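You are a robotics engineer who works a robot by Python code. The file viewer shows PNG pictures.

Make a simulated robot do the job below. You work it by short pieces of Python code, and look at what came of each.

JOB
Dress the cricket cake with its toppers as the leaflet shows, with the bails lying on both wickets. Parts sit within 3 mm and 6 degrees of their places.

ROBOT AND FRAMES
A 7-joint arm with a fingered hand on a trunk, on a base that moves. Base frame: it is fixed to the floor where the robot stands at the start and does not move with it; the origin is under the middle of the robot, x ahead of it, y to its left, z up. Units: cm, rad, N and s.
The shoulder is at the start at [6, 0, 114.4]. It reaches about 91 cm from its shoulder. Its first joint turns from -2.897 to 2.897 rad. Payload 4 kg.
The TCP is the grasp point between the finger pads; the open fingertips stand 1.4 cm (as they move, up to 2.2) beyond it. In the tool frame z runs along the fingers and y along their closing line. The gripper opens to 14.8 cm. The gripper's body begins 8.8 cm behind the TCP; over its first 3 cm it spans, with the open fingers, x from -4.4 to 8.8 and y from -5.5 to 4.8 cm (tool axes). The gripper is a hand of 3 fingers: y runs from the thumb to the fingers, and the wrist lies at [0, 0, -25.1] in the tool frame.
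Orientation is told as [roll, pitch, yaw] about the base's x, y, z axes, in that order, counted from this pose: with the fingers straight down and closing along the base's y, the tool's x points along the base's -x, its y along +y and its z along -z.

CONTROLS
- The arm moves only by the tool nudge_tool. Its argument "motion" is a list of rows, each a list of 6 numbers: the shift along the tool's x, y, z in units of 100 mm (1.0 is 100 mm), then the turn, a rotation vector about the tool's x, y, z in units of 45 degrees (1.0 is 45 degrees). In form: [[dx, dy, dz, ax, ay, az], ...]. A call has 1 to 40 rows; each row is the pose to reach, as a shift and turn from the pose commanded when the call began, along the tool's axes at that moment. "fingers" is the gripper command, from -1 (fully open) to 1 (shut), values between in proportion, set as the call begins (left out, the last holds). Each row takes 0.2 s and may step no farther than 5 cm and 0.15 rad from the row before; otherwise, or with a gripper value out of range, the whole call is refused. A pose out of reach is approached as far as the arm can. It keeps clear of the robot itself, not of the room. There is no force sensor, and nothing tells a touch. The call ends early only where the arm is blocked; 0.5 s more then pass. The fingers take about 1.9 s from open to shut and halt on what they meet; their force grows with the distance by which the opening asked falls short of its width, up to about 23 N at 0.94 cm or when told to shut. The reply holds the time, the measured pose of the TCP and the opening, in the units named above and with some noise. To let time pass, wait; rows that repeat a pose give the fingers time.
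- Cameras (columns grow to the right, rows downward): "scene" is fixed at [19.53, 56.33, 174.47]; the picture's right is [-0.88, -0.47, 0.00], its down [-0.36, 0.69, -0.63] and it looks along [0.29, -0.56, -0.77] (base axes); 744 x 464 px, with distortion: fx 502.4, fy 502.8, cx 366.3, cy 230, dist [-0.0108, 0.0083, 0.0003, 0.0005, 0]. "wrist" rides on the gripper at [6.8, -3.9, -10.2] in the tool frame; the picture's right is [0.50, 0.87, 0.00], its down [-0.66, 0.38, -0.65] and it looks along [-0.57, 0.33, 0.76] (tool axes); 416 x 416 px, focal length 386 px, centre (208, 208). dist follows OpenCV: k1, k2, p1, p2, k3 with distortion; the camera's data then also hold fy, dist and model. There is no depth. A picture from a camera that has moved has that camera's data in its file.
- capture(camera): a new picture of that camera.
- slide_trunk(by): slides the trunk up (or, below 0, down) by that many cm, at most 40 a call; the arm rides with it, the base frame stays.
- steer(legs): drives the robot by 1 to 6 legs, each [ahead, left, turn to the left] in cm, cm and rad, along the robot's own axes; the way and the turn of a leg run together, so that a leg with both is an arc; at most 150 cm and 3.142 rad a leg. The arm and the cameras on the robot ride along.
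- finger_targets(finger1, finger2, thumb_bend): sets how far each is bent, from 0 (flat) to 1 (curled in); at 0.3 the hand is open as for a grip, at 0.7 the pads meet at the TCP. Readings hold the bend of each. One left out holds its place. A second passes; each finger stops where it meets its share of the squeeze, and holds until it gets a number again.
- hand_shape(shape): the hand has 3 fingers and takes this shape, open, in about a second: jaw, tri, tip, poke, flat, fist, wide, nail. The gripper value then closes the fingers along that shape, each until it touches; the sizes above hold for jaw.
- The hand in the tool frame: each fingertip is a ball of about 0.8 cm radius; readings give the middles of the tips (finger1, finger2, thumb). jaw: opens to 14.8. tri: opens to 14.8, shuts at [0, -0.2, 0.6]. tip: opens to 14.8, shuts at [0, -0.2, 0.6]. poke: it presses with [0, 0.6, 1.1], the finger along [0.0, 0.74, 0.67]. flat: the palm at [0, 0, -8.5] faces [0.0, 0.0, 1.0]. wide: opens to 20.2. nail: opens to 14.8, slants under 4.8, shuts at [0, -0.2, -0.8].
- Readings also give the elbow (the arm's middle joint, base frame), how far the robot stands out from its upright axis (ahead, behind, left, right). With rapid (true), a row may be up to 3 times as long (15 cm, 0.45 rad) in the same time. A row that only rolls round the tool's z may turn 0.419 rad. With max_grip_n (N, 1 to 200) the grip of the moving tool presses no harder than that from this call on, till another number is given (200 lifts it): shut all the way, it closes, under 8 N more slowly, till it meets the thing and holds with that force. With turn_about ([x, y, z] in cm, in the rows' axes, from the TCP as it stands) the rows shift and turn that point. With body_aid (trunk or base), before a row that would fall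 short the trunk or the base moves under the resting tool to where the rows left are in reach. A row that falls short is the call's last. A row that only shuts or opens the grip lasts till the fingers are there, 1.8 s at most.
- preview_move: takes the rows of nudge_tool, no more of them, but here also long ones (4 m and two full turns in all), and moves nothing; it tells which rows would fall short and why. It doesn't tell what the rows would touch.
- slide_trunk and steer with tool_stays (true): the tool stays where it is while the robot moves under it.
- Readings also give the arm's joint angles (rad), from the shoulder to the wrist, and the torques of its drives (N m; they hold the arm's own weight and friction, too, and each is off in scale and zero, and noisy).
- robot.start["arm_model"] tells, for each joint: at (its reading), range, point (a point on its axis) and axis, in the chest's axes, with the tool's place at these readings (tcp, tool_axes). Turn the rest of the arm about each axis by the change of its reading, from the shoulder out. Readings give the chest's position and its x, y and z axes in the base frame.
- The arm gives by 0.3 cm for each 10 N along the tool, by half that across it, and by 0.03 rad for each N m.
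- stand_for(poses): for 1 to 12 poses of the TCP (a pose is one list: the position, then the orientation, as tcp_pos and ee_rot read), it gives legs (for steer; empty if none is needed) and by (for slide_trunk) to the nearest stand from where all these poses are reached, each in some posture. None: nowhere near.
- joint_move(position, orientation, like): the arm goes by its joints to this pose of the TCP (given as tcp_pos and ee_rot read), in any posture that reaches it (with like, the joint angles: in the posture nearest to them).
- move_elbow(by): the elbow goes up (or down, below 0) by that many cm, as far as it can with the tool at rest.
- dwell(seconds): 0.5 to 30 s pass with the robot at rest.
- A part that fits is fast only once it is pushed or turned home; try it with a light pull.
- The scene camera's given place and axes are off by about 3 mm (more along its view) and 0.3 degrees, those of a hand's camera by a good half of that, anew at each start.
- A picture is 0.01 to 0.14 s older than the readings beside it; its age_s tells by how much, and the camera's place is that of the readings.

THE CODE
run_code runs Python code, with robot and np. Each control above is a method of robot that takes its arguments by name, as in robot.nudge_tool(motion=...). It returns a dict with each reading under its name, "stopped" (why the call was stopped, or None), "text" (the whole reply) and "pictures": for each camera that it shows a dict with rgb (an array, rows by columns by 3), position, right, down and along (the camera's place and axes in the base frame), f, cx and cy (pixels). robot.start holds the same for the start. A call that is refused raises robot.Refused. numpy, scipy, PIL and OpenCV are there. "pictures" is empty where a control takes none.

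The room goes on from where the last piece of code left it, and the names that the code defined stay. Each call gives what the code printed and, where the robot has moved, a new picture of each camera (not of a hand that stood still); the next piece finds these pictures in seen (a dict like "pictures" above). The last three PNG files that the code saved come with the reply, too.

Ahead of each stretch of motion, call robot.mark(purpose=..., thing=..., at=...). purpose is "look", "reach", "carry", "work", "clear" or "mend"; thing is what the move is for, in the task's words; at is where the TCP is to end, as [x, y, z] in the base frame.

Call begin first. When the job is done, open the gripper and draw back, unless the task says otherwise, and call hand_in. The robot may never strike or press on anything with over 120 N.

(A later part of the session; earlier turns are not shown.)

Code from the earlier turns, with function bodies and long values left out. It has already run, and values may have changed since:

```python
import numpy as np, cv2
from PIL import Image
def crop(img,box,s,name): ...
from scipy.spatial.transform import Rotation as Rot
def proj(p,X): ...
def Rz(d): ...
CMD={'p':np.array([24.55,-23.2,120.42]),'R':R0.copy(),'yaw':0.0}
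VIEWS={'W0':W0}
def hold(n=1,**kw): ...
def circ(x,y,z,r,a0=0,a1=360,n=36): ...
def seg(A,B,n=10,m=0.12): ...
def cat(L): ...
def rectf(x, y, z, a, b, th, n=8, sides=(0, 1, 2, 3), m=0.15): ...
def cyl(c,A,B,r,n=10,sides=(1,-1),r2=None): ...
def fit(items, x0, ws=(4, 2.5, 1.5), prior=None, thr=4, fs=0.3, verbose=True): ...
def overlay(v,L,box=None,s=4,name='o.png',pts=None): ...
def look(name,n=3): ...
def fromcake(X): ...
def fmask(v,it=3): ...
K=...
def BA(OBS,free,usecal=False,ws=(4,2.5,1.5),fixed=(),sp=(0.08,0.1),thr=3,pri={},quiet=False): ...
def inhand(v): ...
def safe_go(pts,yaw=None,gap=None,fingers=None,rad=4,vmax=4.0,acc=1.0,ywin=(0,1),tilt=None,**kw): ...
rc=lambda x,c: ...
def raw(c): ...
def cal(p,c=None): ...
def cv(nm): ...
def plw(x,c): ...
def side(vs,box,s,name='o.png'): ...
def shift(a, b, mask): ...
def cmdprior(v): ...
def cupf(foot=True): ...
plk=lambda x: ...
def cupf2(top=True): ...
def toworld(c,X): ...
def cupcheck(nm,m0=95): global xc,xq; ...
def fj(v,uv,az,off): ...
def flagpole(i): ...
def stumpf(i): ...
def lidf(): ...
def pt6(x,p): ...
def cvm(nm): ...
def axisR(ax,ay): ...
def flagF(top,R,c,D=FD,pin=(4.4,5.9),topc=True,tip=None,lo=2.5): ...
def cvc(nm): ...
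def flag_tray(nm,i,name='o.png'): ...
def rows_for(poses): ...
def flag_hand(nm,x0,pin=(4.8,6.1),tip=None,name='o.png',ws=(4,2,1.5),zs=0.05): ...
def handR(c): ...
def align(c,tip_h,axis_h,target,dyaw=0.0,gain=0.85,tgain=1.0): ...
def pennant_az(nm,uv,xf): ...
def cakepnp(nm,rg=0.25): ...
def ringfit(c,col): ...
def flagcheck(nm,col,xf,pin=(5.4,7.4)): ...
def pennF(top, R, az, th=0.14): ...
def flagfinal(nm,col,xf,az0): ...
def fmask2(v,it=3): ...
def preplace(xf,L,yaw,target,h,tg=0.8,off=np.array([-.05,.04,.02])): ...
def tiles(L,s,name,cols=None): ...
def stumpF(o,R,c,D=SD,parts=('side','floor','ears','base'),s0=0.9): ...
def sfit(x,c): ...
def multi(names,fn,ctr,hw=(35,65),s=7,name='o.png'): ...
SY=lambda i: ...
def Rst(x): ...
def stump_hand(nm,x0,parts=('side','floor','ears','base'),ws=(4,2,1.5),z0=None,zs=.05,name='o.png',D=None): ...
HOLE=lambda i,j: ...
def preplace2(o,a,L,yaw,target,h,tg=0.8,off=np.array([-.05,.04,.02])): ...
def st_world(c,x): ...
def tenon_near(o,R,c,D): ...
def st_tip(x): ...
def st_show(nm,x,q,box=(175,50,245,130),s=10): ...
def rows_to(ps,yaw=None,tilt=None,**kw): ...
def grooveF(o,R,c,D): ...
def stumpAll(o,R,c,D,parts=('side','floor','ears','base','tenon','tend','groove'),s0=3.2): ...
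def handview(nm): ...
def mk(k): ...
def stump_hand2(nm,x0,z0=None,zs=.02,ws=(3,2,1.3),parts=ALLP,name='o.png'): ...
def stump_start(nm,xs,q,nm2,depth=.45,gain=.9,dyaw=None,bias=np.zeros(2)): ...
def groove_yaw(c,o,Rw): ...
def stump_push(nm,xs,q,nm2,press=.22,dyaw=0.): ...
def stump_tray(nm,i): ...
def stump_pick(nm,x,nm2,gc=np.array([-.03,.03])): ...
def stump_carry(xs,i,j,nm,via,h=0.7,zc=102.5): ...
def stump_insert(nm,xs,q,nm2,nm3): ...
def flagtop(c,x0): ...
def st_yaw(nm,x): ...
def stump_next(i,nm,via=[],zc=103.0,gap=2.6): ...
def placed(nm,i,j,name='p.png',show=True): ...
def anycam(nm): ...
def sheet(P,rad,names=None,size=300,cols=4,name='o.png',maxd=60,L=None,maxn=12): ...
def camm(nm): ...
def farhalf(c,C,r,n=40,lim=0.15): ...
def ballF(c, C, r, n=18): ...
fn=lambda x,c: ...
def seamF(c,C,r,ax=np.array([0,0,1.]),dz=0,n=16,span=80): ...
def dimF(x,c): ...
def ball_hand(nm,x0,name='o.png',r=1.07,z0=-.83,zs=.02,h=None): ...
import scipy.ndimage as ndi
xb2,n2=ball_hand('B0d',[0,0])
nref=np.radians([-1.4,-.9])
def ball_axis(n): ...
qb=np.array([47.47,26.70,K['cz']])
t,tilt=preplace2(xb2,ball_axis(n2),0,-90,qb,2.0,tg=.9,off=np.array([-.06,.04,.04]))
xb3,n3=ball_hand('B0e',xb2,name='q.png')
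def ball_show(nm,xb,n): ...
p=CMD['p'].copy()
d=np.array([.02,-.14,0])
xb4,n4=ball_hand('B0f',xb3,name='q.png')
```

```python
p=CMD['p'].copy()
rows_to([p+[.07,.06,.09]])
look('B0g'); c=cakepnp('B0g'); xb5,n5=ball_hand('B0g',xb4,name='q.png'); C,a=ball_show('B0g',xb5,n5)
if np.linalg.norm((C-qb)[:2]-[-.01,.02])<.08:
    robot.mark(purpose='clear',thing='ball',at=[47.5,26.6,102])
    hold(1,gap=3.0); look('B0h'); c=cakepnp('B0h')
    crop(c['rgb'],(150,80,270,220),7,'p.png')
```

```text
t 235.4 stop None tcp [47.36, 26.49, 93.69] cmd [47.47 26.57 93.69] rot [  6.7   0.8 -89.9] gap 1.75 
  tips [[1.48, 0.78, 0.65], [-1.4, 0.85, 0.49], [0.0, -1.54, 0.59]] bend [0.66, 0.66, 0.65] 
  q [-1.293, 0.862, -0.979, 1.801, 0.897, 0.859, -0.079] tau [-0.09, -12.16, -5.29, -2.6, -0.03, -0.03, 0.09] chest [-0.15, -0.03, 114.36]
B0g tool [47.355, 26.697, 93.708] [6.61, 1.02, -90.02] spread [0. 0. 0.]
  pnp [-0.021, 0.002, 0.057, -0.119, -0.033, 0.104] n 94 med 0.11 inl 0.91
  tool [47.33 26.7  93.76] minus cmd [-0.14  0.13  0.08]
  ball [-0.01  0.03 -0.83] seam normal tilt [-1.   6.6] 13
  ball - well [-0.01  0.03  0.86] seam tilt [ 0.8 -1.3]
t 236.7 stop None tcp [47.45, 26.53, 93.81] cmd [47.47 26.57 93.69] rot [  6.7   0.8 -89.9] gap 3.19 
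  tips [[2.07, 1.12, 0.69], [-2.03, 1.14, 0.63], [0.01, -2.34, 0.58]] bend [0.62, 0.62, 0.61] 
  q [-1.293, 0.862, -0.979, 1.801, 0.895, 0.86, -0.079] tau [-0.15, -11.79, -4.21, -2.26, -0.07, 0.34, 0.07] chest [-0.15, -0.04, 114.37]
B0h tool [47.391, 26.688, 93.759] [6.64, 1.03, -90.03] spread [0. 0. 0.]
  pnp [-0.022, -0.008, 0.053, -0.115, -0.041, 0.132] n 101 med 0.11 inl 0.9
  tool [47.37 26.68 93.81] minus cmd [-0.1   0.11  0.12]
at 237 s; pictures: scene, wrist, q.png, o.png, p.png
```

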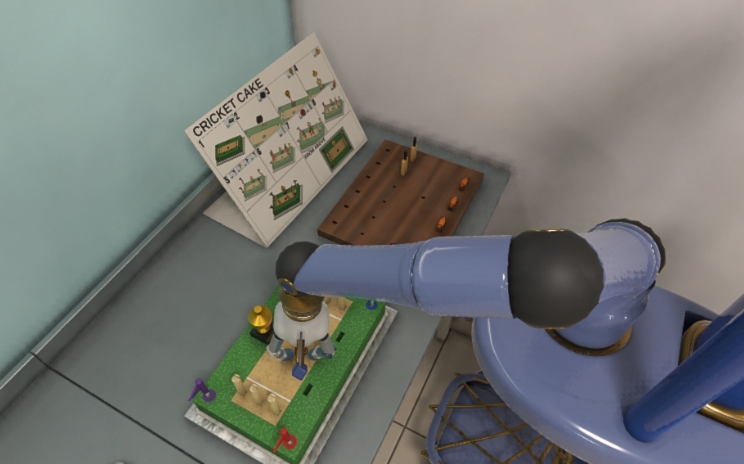

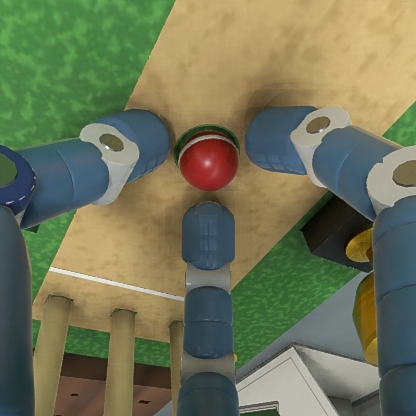

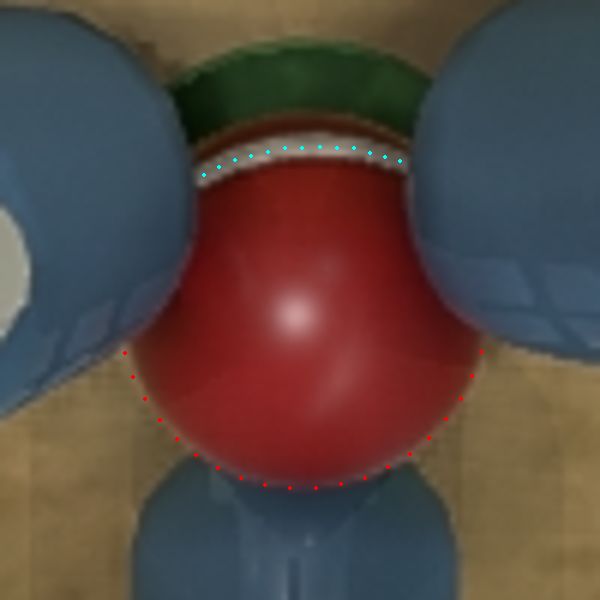

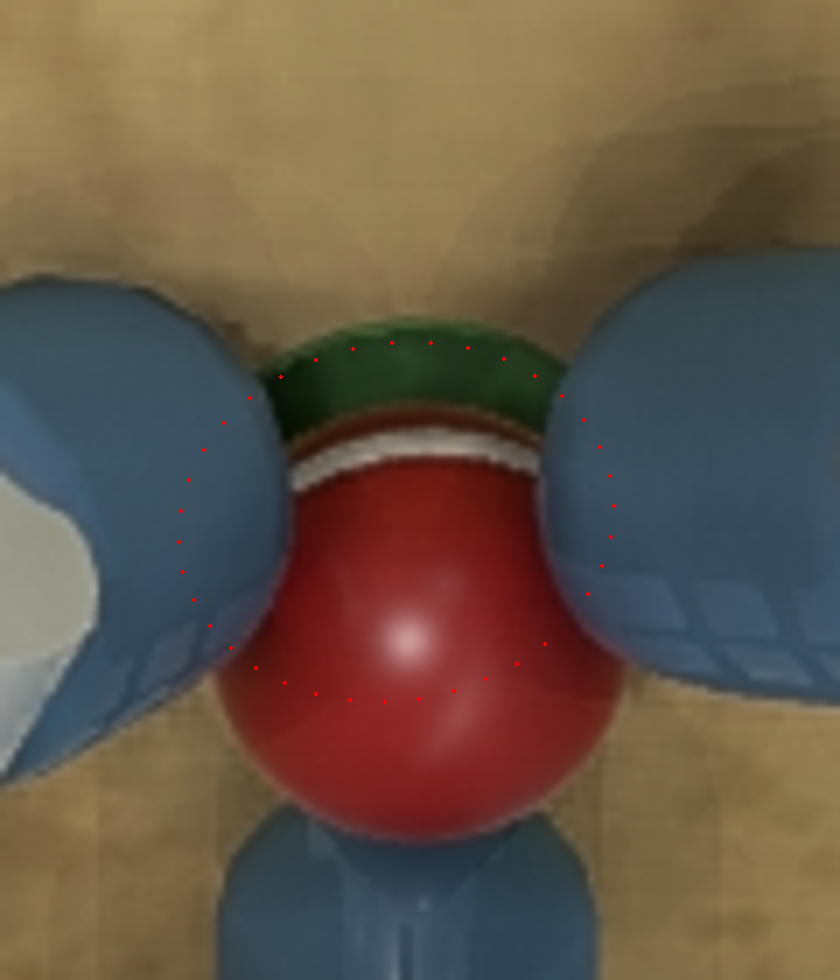

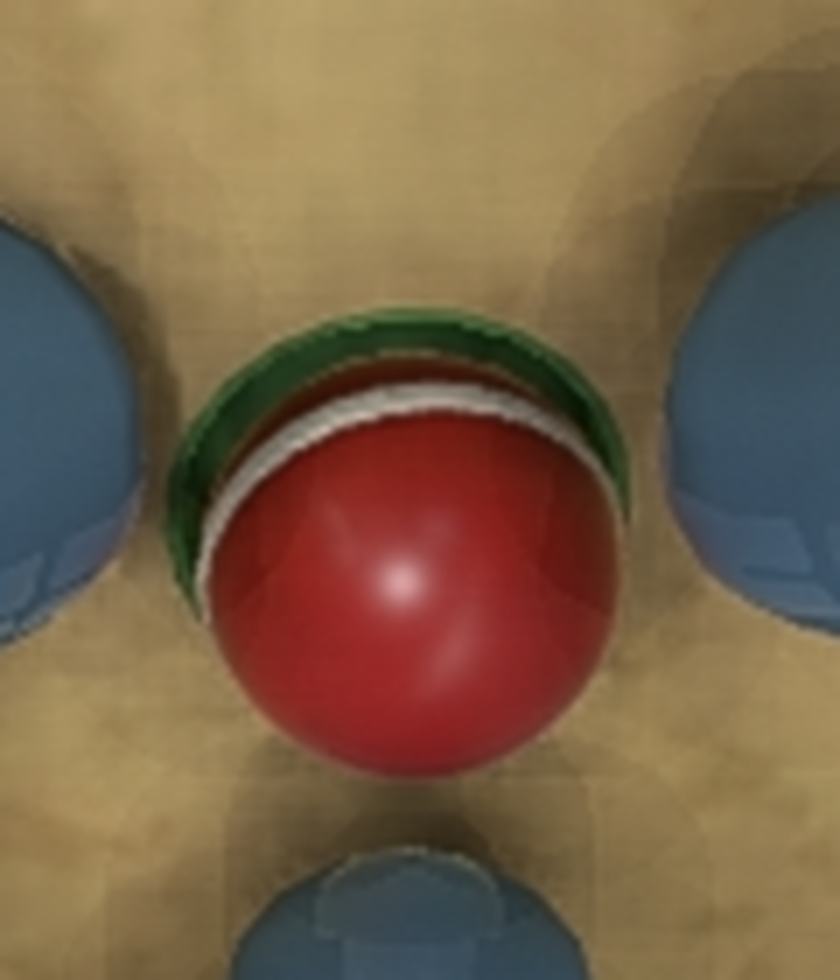

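```python
c=camm('B0h')
def ball_world(c,z0,name='o.png'):
    x,n=ball_hand(None,[qb[0],qb[1]],name=name,z0=z0,h=c); print('  rel well',np.round(x-qb,2)); return x,n
ball_world(c,K['cz']+.27)
print(sheet([51.65,-25.95,91.5],5.5,names=['W1','W2','W3','T4a','T4c','T3a','B0a'],name='q.png',size=400,cols=4))
print(sheet([51.7,-31.35,91.5],5.5,names=['W1','W2','W3','T4a','T5a','T5c','T4c'],name='p.png',size=400,cols=4))
```

```text
ball [47.6  26.63 92.35] seam normal tilt [ 4.2 -1.5] 23
  rel well [ 0.13 -0.07  0.27]
['W1', 'W2', 'W3', 'T4a', 'T4c', 'T3a']
['W1', 'W2', 'W3', 'T4a', 'T5a', 'T5c']
at 237 s; pictures: o.png, q.png, p.png
```

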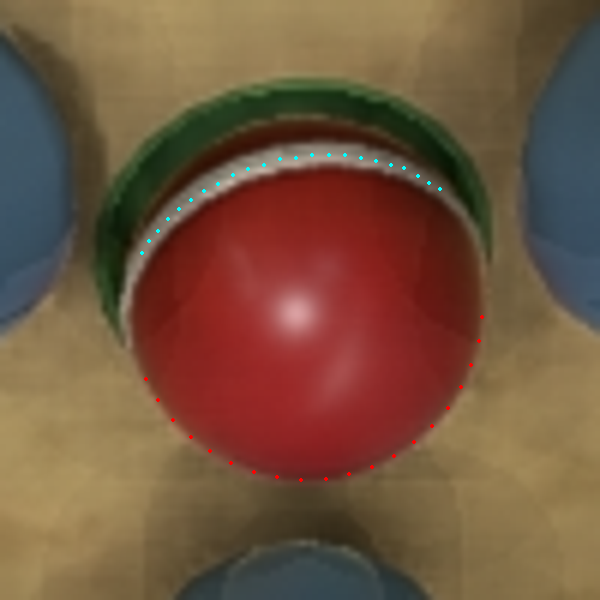

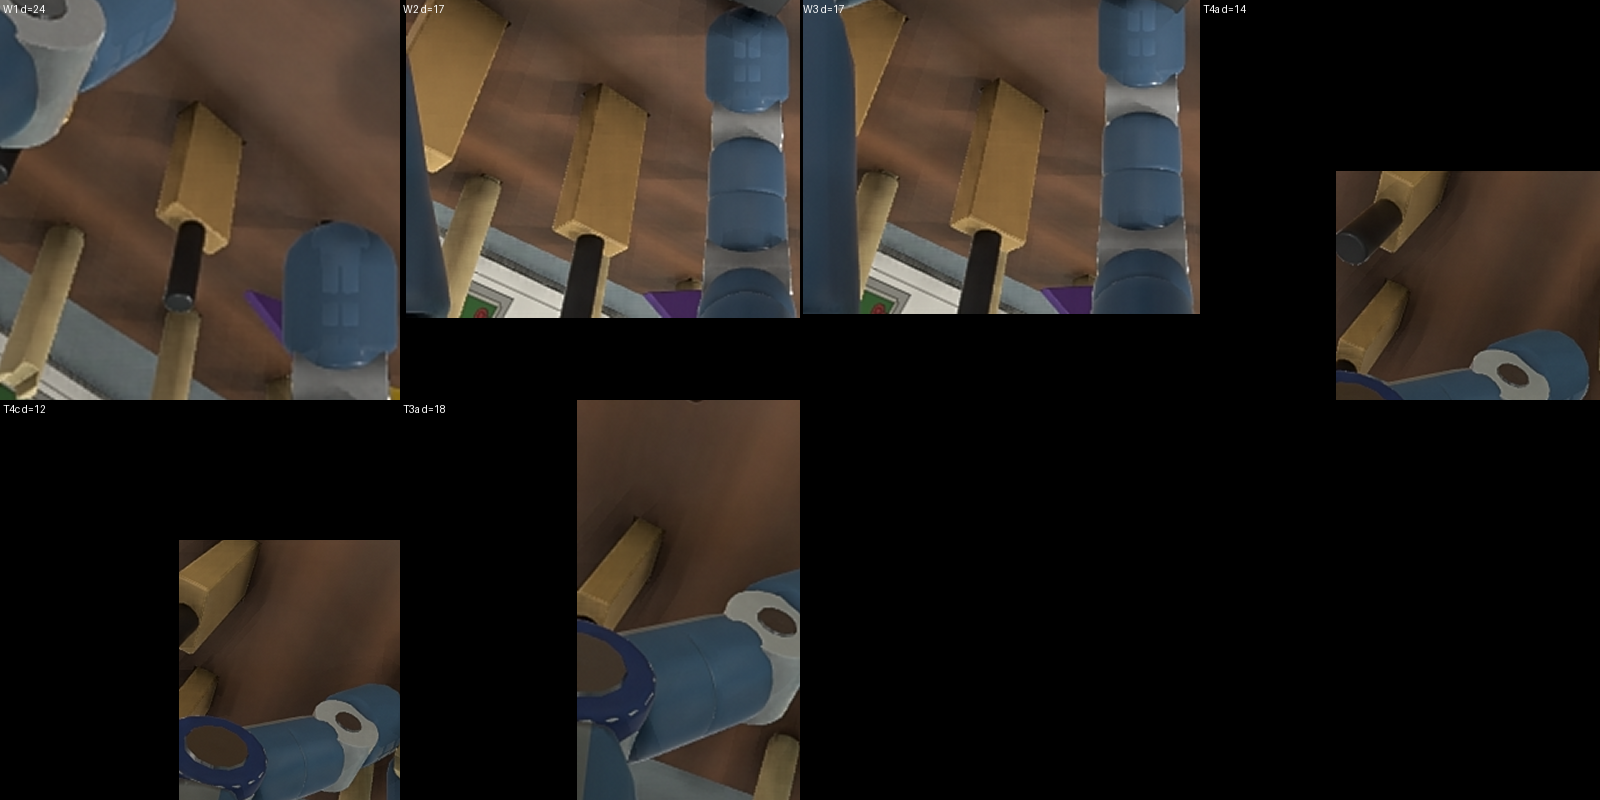

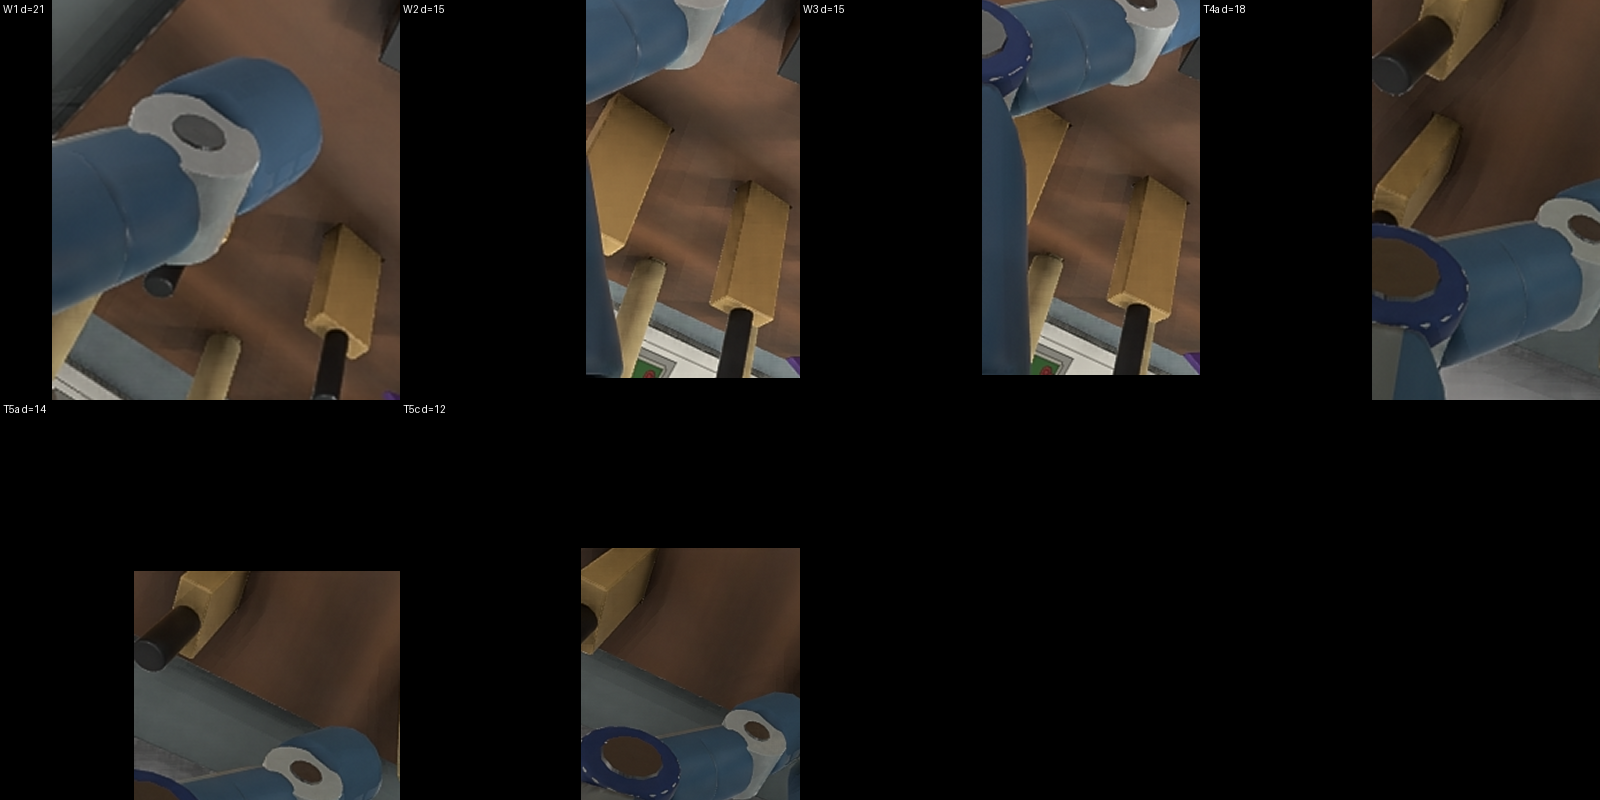

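```python
BD=dict(a=.72,b=1.9,hh=2.8,hr=.35,L=5.6)
def boxedges(o,R,c,a,b,z0,z1,n=6,top=True,bottom=False,nearedge=True,zr=(.1,.9)):
    """visible edges of a box with half sizes a/2,b/2 between local heights z0<z1"""
    o=np.array(o,float); cl=R.T@(c['position']-o); loc=lambda F:(F[0]@R.T+o,F[1]@R.T); L=[]
    C=np.array([[a/2,-b/2],[a/2,b/2],[-a/2,b/2],[-a/2,-b/2]]); N=[(1,0),(0,1),(-1,0),(0,-1)]
    vis=boxedges.vis if boxedges.vis is not None else [(cl[:2]-C[i])@N[i]>0 for i in range(4)]
    for i in range(4):
        k=int(vis[i])+int(vis[i-1])
        if k==1 or (k==2 and nearedge): L.append(loc(seg([*C[i],z0+(z1-z0)*zr[0]],[*C[i],z0+(z1-z0)*zr[1]],n,0)))
        if top: L.append(loc(seg([*C[i],z1],[*C[(i+1)%4],z1],4,.15)))
        if bottom and vis[i]: L.append(loc(seg([*C[i],z0],[*C[(i+1)%4],z0],6 if i%2==0 else 4,.15)))
    return cat(L)
boxedges.vis=None
def batF(o,R,c,D,z0,bottom=False,top=True,handle=True,zr=(.1,.9),n=7):
    o=np.array(o,float); L=[boxedges(o,R,c,D['a'],D['b'],z0,0,n=n,top=top,bottom=bottom,zr=zr)]
    if handle:
        d=R[:,2]; L.append(cyl(c,o+d*.9,o+d*(D['hh']-.3),D['hr'],6)); F=circ(0,0,D['hh'],D['hr'],0,330,12); L.append((F[0]@R.T+o,F[1]@R.T))
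    return cat(L)
names=['W1','W2','W3','T4a','T3a']
cs=[camm(n) for n in names]
fn=lambda x,c: batF([x[0],x[1],x[2]],Rz(x[3])@axisR(x[8],x[9]),c,dict(a=x[4],b=x[5],hh=x[6],hr=x[7]),88.2-x[2],bottom=True)
x0=[51.65,-25.95,92.4,0,.72,1.9,2.7,.35,0,0]
xt=fit([(c,fn) for c in cs],x0,ws=(5,3,2,1.5),prior=lambda x:[x[8]*.5,x[9]*.5])
sheet([51.65,-25.95,91.5],4.5,names=names,name='o.png',size=500,cols=3,L=lambda c:[fn(xt,c)])
```

```text
fit [51.695, -25.976, 92.624, -0.674, 0.807, 1.917, 2.561, 0.354, -0.163, 0.036] n 244 med|r| 0.33 inl 0.64
at 237 s; pictures: o.png
```

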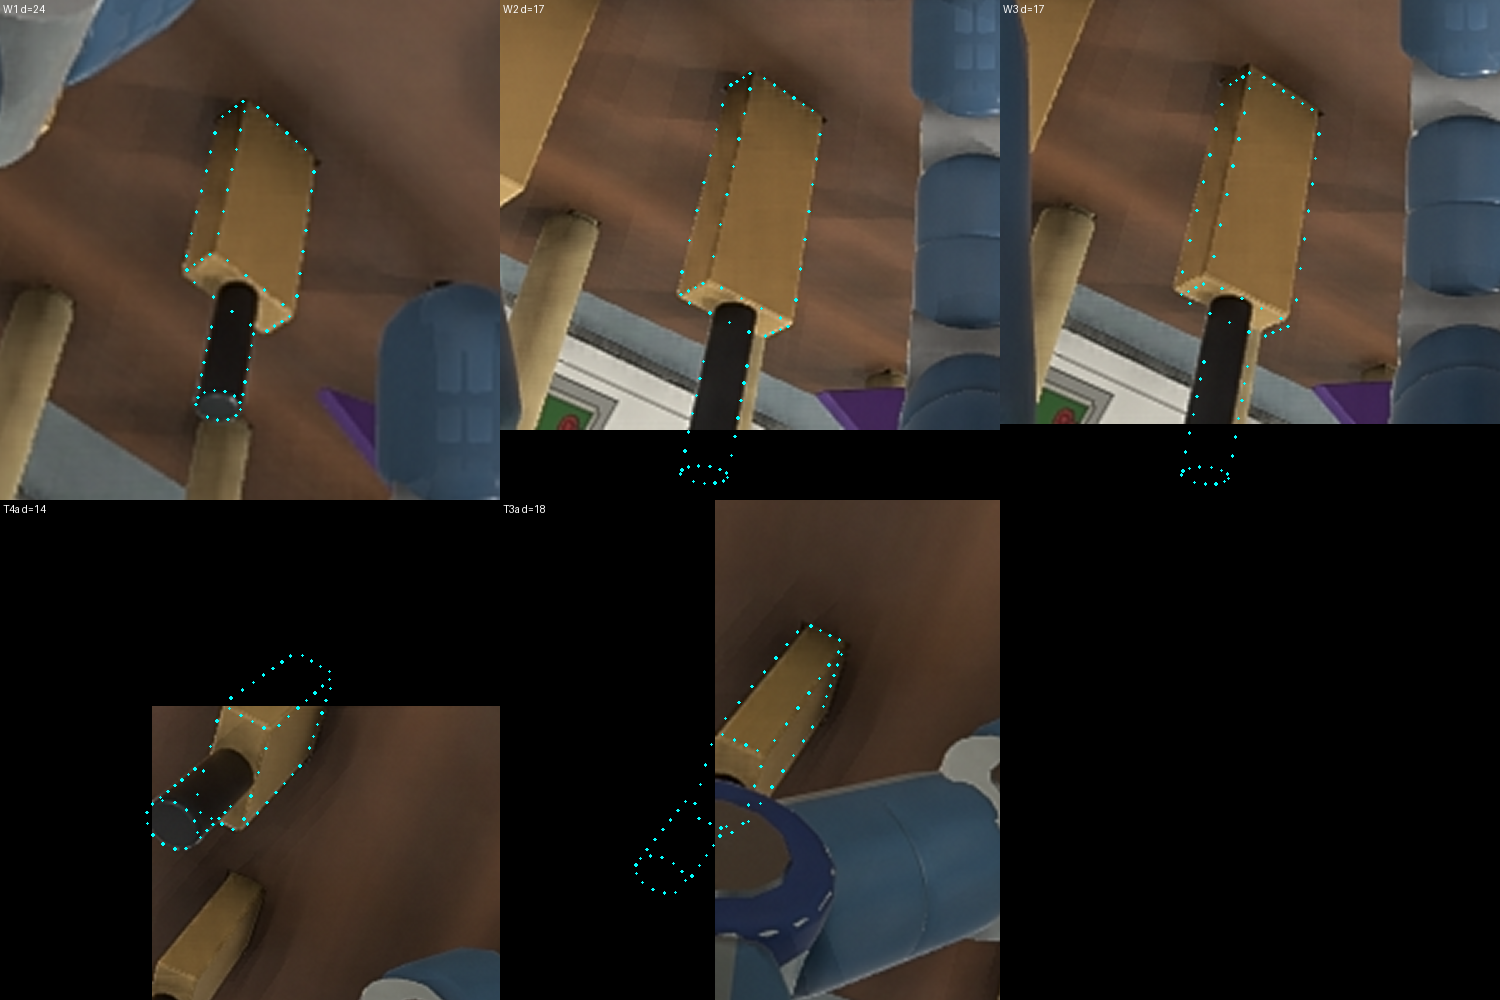

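```python
p=CMD['p'].copy(); TB=np.radians([8,0,0.])
t=[51.70+.37,-25.98-.08,96.6]
robot.mark(purpose='reach',thing='bat',at=[t[0],t[1],92.45])
safe_go([[p[0],p[1],102.3],[t[0]-.2,t[1]+2,101.5],t],yaw=-90,tilt=TB,rad=3.0,ywin=(.15,.8))
look('A1a'); c=camm('A1a')
fn=lambda x,c: batF([x[0],x[1],x[2]],Rz(x[3])@axisR(x[8],x[9]),c,dict(a=x[4],b=x[5],hh=x[6],hr=x[7]),88.2-x[2],bottom=True,n=10)
xa=fit([(c,fn)],xt,ws=(5,3,2,1.5),prior=lambda x:[x[8]*.3,x[9]*.3,(x[2]-92.6)*10])
overlay(c,[fn(xa,c)],(150,30,270,210),6,'o.png')
```

```text
t 241.1 stop None tcp [51.98, -26.11, 96.52] cmd [ 52.07 -26.06  96.6 ] rot [  0.2   8.2 -89.9] gap 2.92 
  tips [[2.07, 1.12, 0.69], [-2.03, 1.14, 0.63], [0.0, -2.36, 0.59]] bend [0.62, 0.62, 0.62] 
  q [0.04, 0.96, -0.92, 1.403, 0.862, 1.29, -1.089] tau [-0.06, -14.89, -4.93, -2.85, 0.1, 0.19, -0.01] chest [-0.02, -0.06, 114.29]
A1a tool [51.979, -25.881, 96.62] [0.16, 8.32, -89.88] spread [0. 0. 0.]
  fit [51.795, -26.054, 92.606, 0.809, 0.768, 1.93, 2.356, 0.357, 1.51, 0.923] n 80 med|r| 0.14 inl 0.91
at 241 s; pictures: scene, wrist, o.png
```

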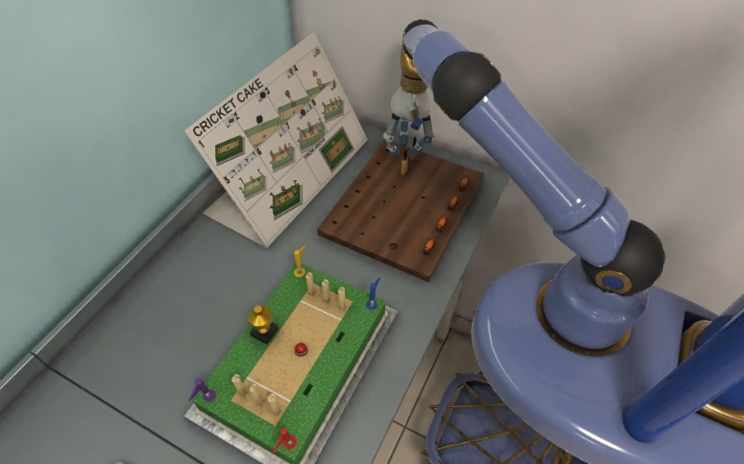

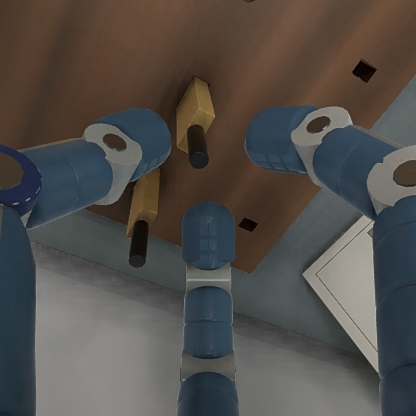

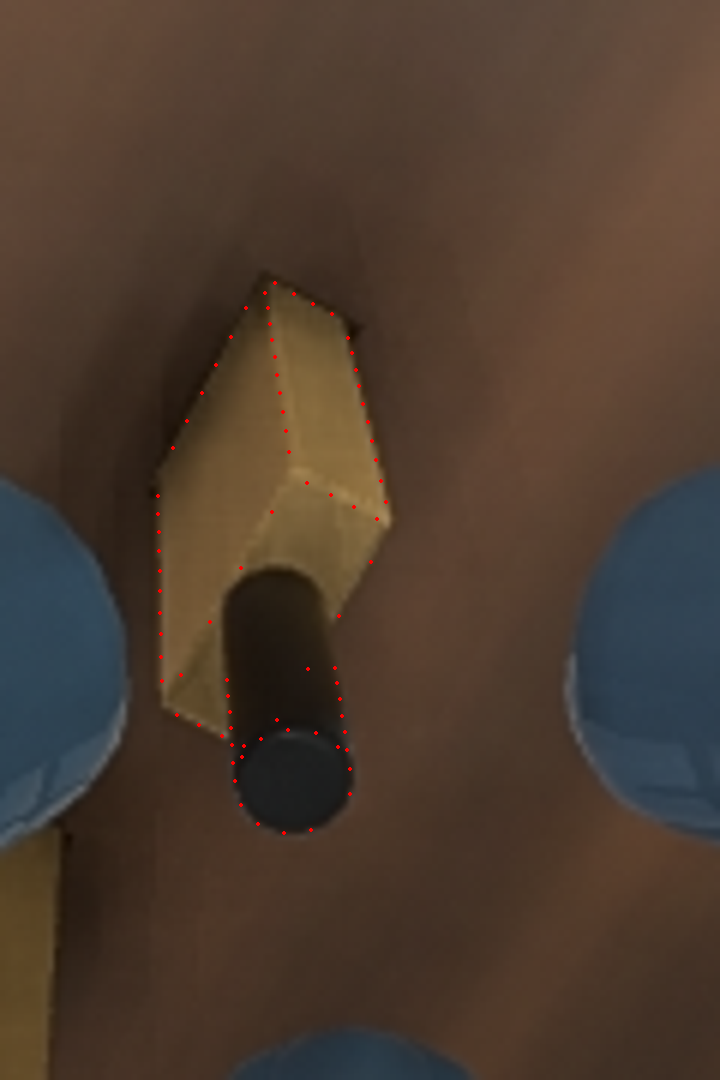

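```python
t=[51.75+.37,-25.99-.08,92.5]
robot.mark(purpose='reach',thing='bat',at=t)
safe_go([t]); look('A1b',n=2); hold(1,fingers=1.0,max_grip_n=10); look('A1c')
c=camm('A1b'); c0=camm('A1a')
xa2=fit([(c,fn),(c0,fn)],xa,ws=(5,3,2,1.5),prior=lambda x:[x[8]*.3,x[9]*.3])
overlay(c,[fn(xa2,c)],(140,60,280,290),4,'p.png')
c=camm('A1c'); xa3=fit([(c,fn)],xa2,ws=(6,4,2,1.5),prior=lambda x:np.r_[(np.array(x)-xa2)[[2,4,5,6,7]]*50])
overlay(c,[fn(xa3,c)],(140,60,280,290),4,'o.png')
```

```text
t 242.3 stop None tcp [52.12, -26.14, 92.49] cmd [ 52.12 -26.07  92.5 ] rot [  0.1   8.1 -89.9] gap 2.92 
  tips [[2.07, 1.12, 0.69], [-2.03, 1.14, 0.63], [0.0, -2.36, 0.59]] bend [0.62, 0.62, 0.62] 
  q [0.061, 1.016, -0.869, 1.419, 0.894, 1.215, -1.112] tau [-0.56, -15.72, -5.09, -2.64, 0.08, 0.15, 0.01] chest [-0.0, -0.06, 114.3]
A1b tool [52.028, -26.01, 92.551] [0.1, 8.28, -89.9] spread [0. 0. 0.]
t 243.8 stop None tcp [52.1, -26.12, 92.51] cmd [ 52.12 -26.07  92.5 ] rot [  0.1   8.1 -89.9] gap 0.95 
  tips [[0.77, 0.62, 0.37], [-0.68, 0.59, 0.41], [-0.05, -1.27, 0.55]] bend [0.7, 0.7, 0.68] 
  q [0.061, 1.016, -0.869, 1.419, 0.894, 1.215, -1.112] tau [-0.18, -15.06, -5.07, -3.28, 0.24, 0.23, 0.1] chest [-0.01, -0.06, 114.3]
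A1c tool [52.012, -25.994, 92.56] [0.07, 8.26, -89.89] spread [0. 0. 0.]
  fit [51.781, -26.03, 92.605, 0.716, 0.77, 1.938, 2.416, 0.355, 1.524, 0.904] n 147 med|r| 0.26 inl 0.81
  fit [51.804, -26.073, 92.606, -1.316, 0.773, 1.94, 2.414, 0.36, 2.103, 1.043] n 59 med|r| 0.18 inl 0.86
at 244 s; pictures: scene, wrist, p.png, o.png
```

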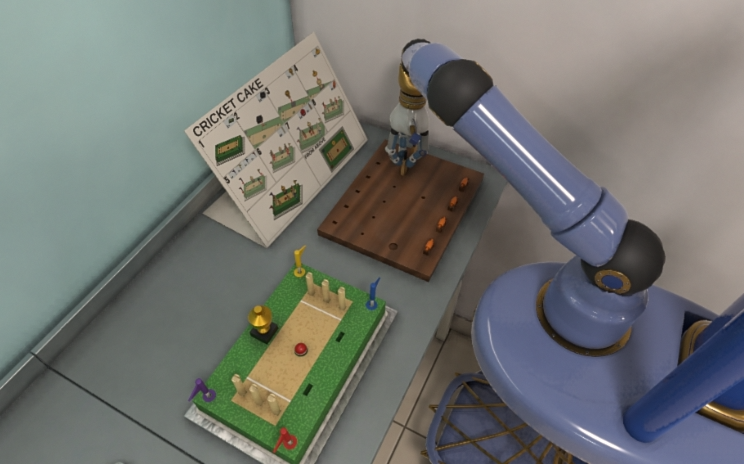

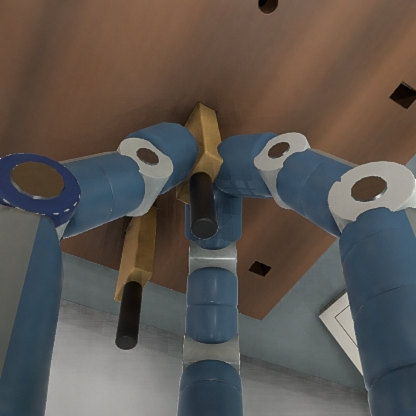

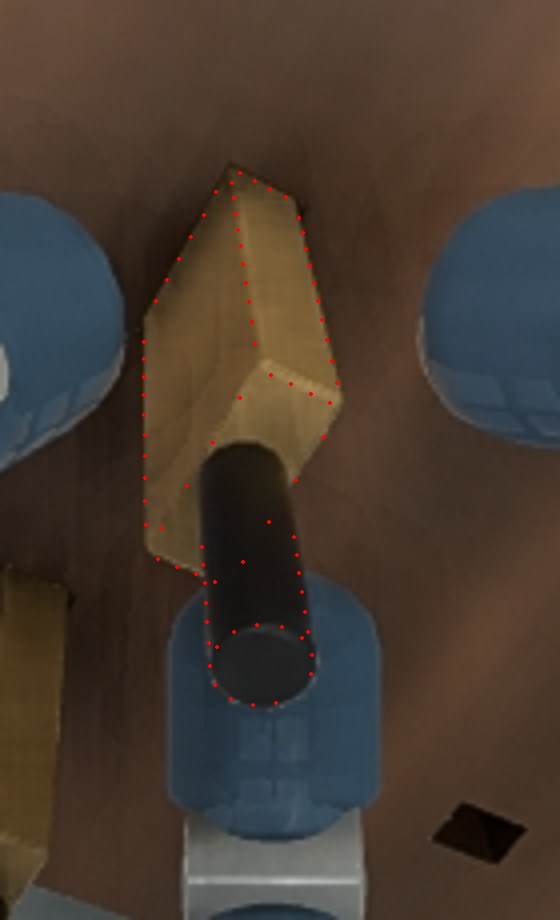

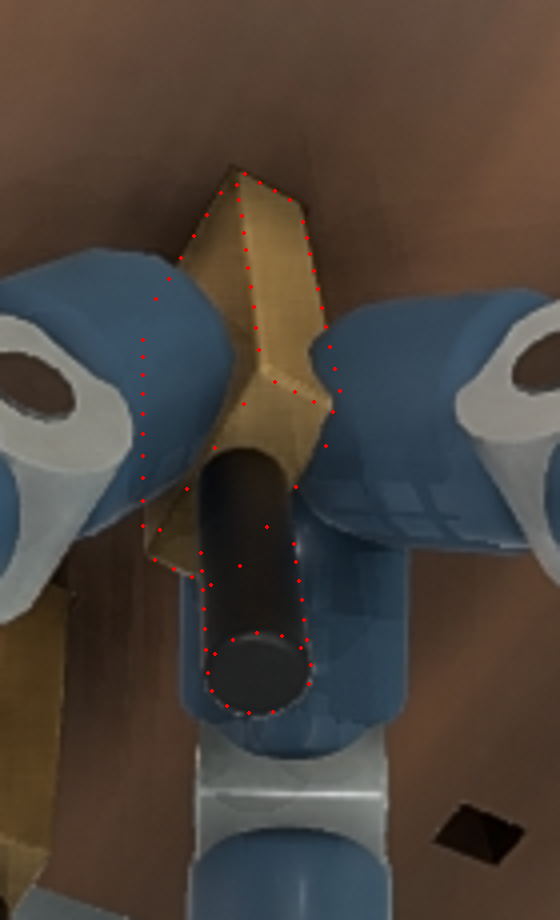

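```python
BD=dict(a=.77,b=1.935,hh=2.42,hr=.356,L=6.0)
HN={'H':Rot.from_rotvec(TB).as_matrix()@Rz(-90)}
def Rbat(x): return HN['H'].T@Rz(x[5])@axisR(x[3],x[4])
def bat_fromworld(nm,xw):
    c=anycam(nm); H=handR(c); return np.r_[H.T@(np.array(xw[:3])-c['tp']),xw[8],xw[9],xw[3]]
def bat_hand(nm,x0,L=None,fitL=False,toe=True,zs=.02,ws=(4,2.5,1.5),name='o.png',zr=(.05,.62),box=(140,50,270,260)):
    h=handview(nm); L=L or BD['L']; x0=np.array(x0[:6]); zh0=(HN['H']@x0[:3])[2]
    fn=lambda x,c: batF(x[:3],Rbat(x),c,BD,-x[6],bottom=toe,n=10,zr=zr)
    x=fit([(h,fn)],np.r_[x0,L],ws=ws,prior=lambda x:[((HN['H']@x[:3])[2]-zh0)/zs*.6,(x[6]-L)*(0.05 if fitL else 100),(x[5]-x0[5])*.1],thr=2.5)
    overlay(h,[fn(x,h)],box,5,name); return x
xh=bat_fromworld('A1c',xa3); print(xh)
xh=bat_hand('A1c',xh,L=4.4,zr=(.1,.55),name='p.png')
SLOT=lambda j: np.r_[fromcake([K['bx'],K['by']*j,0])[:2],K['cz']]
def bat_carry(xh,j,nm,L,h,via):
    q=SLOT(j); R=Rbat(xh); a=R[:,2]; H=Rot.from_rotvec(CMD['tilt']).as_matrix()@Rz(CMD['yaw'])
    aw=H@a; w=np.cross(aw,[0,0,1.])*.8; e=H@R[:,0]; dyaw=-.7*np.degrees(np.arctan2(e[1],e[0]))
    tilt=CMD['tilt']+w; yaw=CMD['yaw']+dyaw; H2=Rot.from_rotvec(tilt).as_matrix()@Rz(yaw)
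    t=q+[0,0,h]-H2@(xh[:3]-a*L)-np.array([-.08,.07,.04]); p=CMD['p'].copy(); print('  to',t,yaw,np.degrees(tilt))
    robot.mark(purpose='carry',thing='bat',at=[float(t[0]),float(t[1]),96.4])
    safe_go([[p[0],p[1],100.5]]+via+[[t[0],t[1],102.5],t],yaw=yaw,tilt=tilt,rad=3.5,ywin=(.25,.85))
    look(nm); cakepnp(nm); return q
q=bat_carry(xh,1,'A1d',6.5,.7,[[44.8,6,106.3],[43.2,20,106.3]])
crop(VIEWS['A1d']['rgb'],(140,30,270,260),5,'o.png')
```

```text
[-0.01 -0.32  0.11  2.1   1.04 -1.32]
  fit [-0.017, -0.32, 0.107, 1.876, 1.11, -1.643, 4.4] n 60 med|r| 0.17 inl 0.88
  to [43.08 32.06 99.13] -88.85017021659425 [ 6.47 -0.84  0.  ]
t 248.6 stop None tcp [43.09, 31.97, 99.23] cmd [43.08 32.06 99.13] rot [  0.8   6.7 -89. ] gap 1.05 
  tips [[0.63, 0.44, 0.32], [-0.72, 0.46, 0.26], [-0.05, -1.27, 0.55]] bend [0.71, 0.71, 0.67] 
  q [-1.389, 0.763, -1.025, 1.754, 0.874, 1.045, 0.019] tau [-0.23, -12.6, -5.04, -3.03, 0.26, 0.07, -0.02] chest [-0.03, -0.04, 114.37]
A1d tool [43.059, 32.124, 99.084] [0.77, 6.7, -89.02] spread [0. 0. 0.]
  pnp [-0.153, -0.047, 0.149, -0.014, -0.099, 0.085] n 150 med 0.11 inl 0.87
  tool [42.91 32.08 99.23] minus cmd [-0.17  0.02  0.1 ]
at 249 s; pictures: scene, wrist, p.png, o.png
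```

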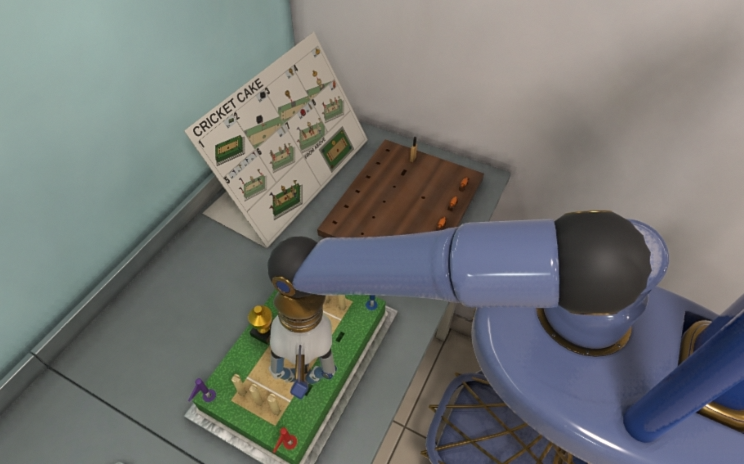

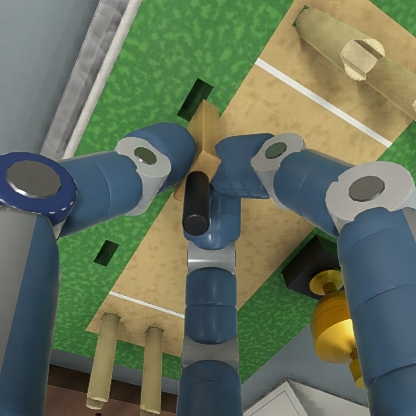

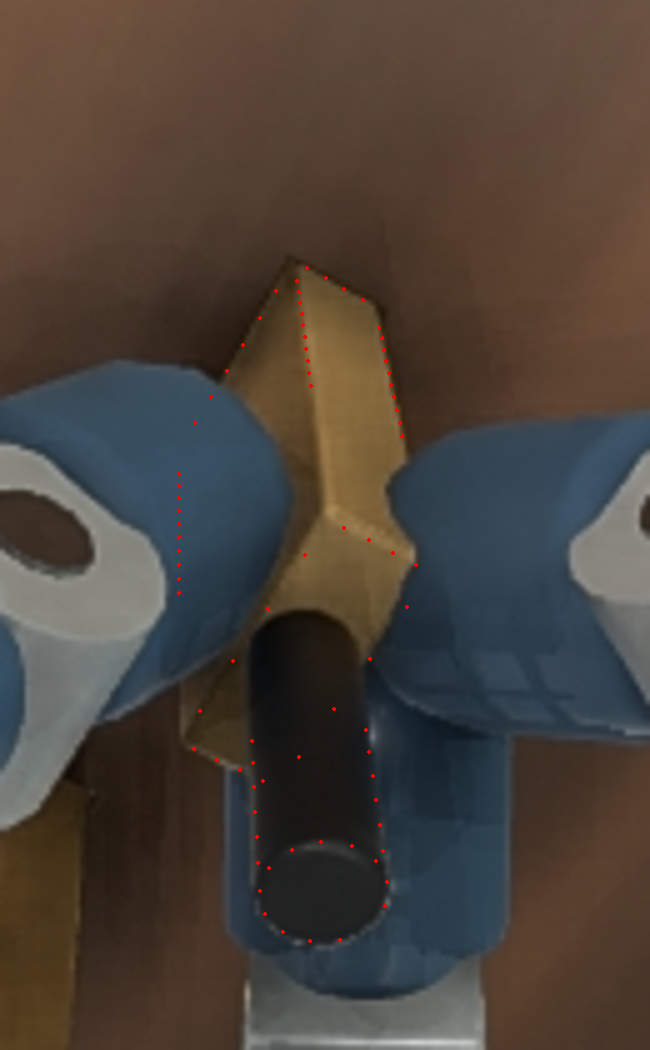

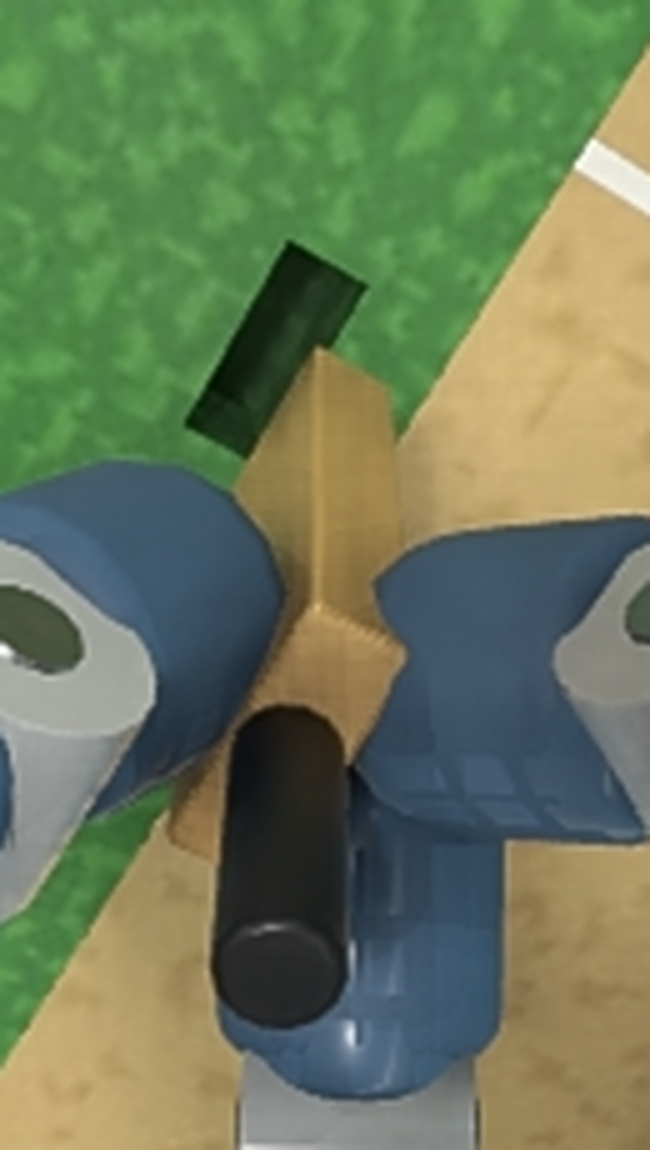

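```python
best=[]
for ty in (-4,-7):
  for L0 in (5.4,6.0):
    x0=np.array(xh[:6]); x0[1]-=.1; x0[4]=ty
    x=bat_hand('A1d',x0,L=L0,fitL=True,ws=(7,4,2.5,1.5)); 
xh2=x
def bat_show(nm,x,q,box=(165,65,240,145),s=9):
    c=cv(nm); o=toworld(c,x[:3]); Rw=handR(c)@Rbat(x); toe=o-Rw[:,2]*x[6]
    yw=np.degrees(np.arctan2(Rw[1,0],Rw[0,0]))-K['th']
    print('  toe - slot',np.round(toe-q,3),'lean',np.round(np.degrees([Rw[0,2],Rw[1,2]]),2),'yaw',round(yw,2))
    F=batF(o,Rw,c,BD,-x[6],bottom=True,handle=False,top=False,zr=(.05,.6))
    a=overlay(c,[F,rectf(q[0],q[1],K['cz'],K['ba'],K['bb'],K['th'])],box,s,None); b=overlay(c,[],box,s,None)
    im=Image.new('RGB',(a.width*2,a.height)); im.paste(a,(0,0)); im.paste(b,(a.width,0)); im.save('p.png'); return o,Rw,yw
bat_show('A1d',xh2,q)
```

```text
fit [-0.314, -0.586, 0.53, 1.137, -3.501, 0.022, 4.892] n 59 med|r| 0.18 inl 0.76
  fit [-0.314, -0.586, 0.53, 1.137, -3.501, 0.022, 4.892] n 59 med|r| 0.18 inl 0.76
  fit [-0.314, -0.586, 0.53, 1.138, -3.5, 0.022, 4.892] n 59 med|r| 0.18 inl 0.76
  fit [-0.314, -0.586, 0.529, 1.136, -3.501, 0.021, 4.893] n 59 med|r| 0.18 inl 0.76
  toe - slot [0.01 0.14 2.83] lean [-4.36  0.1 ] yaw 0.97
at 249 s; pictures: o.png, p.png
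```

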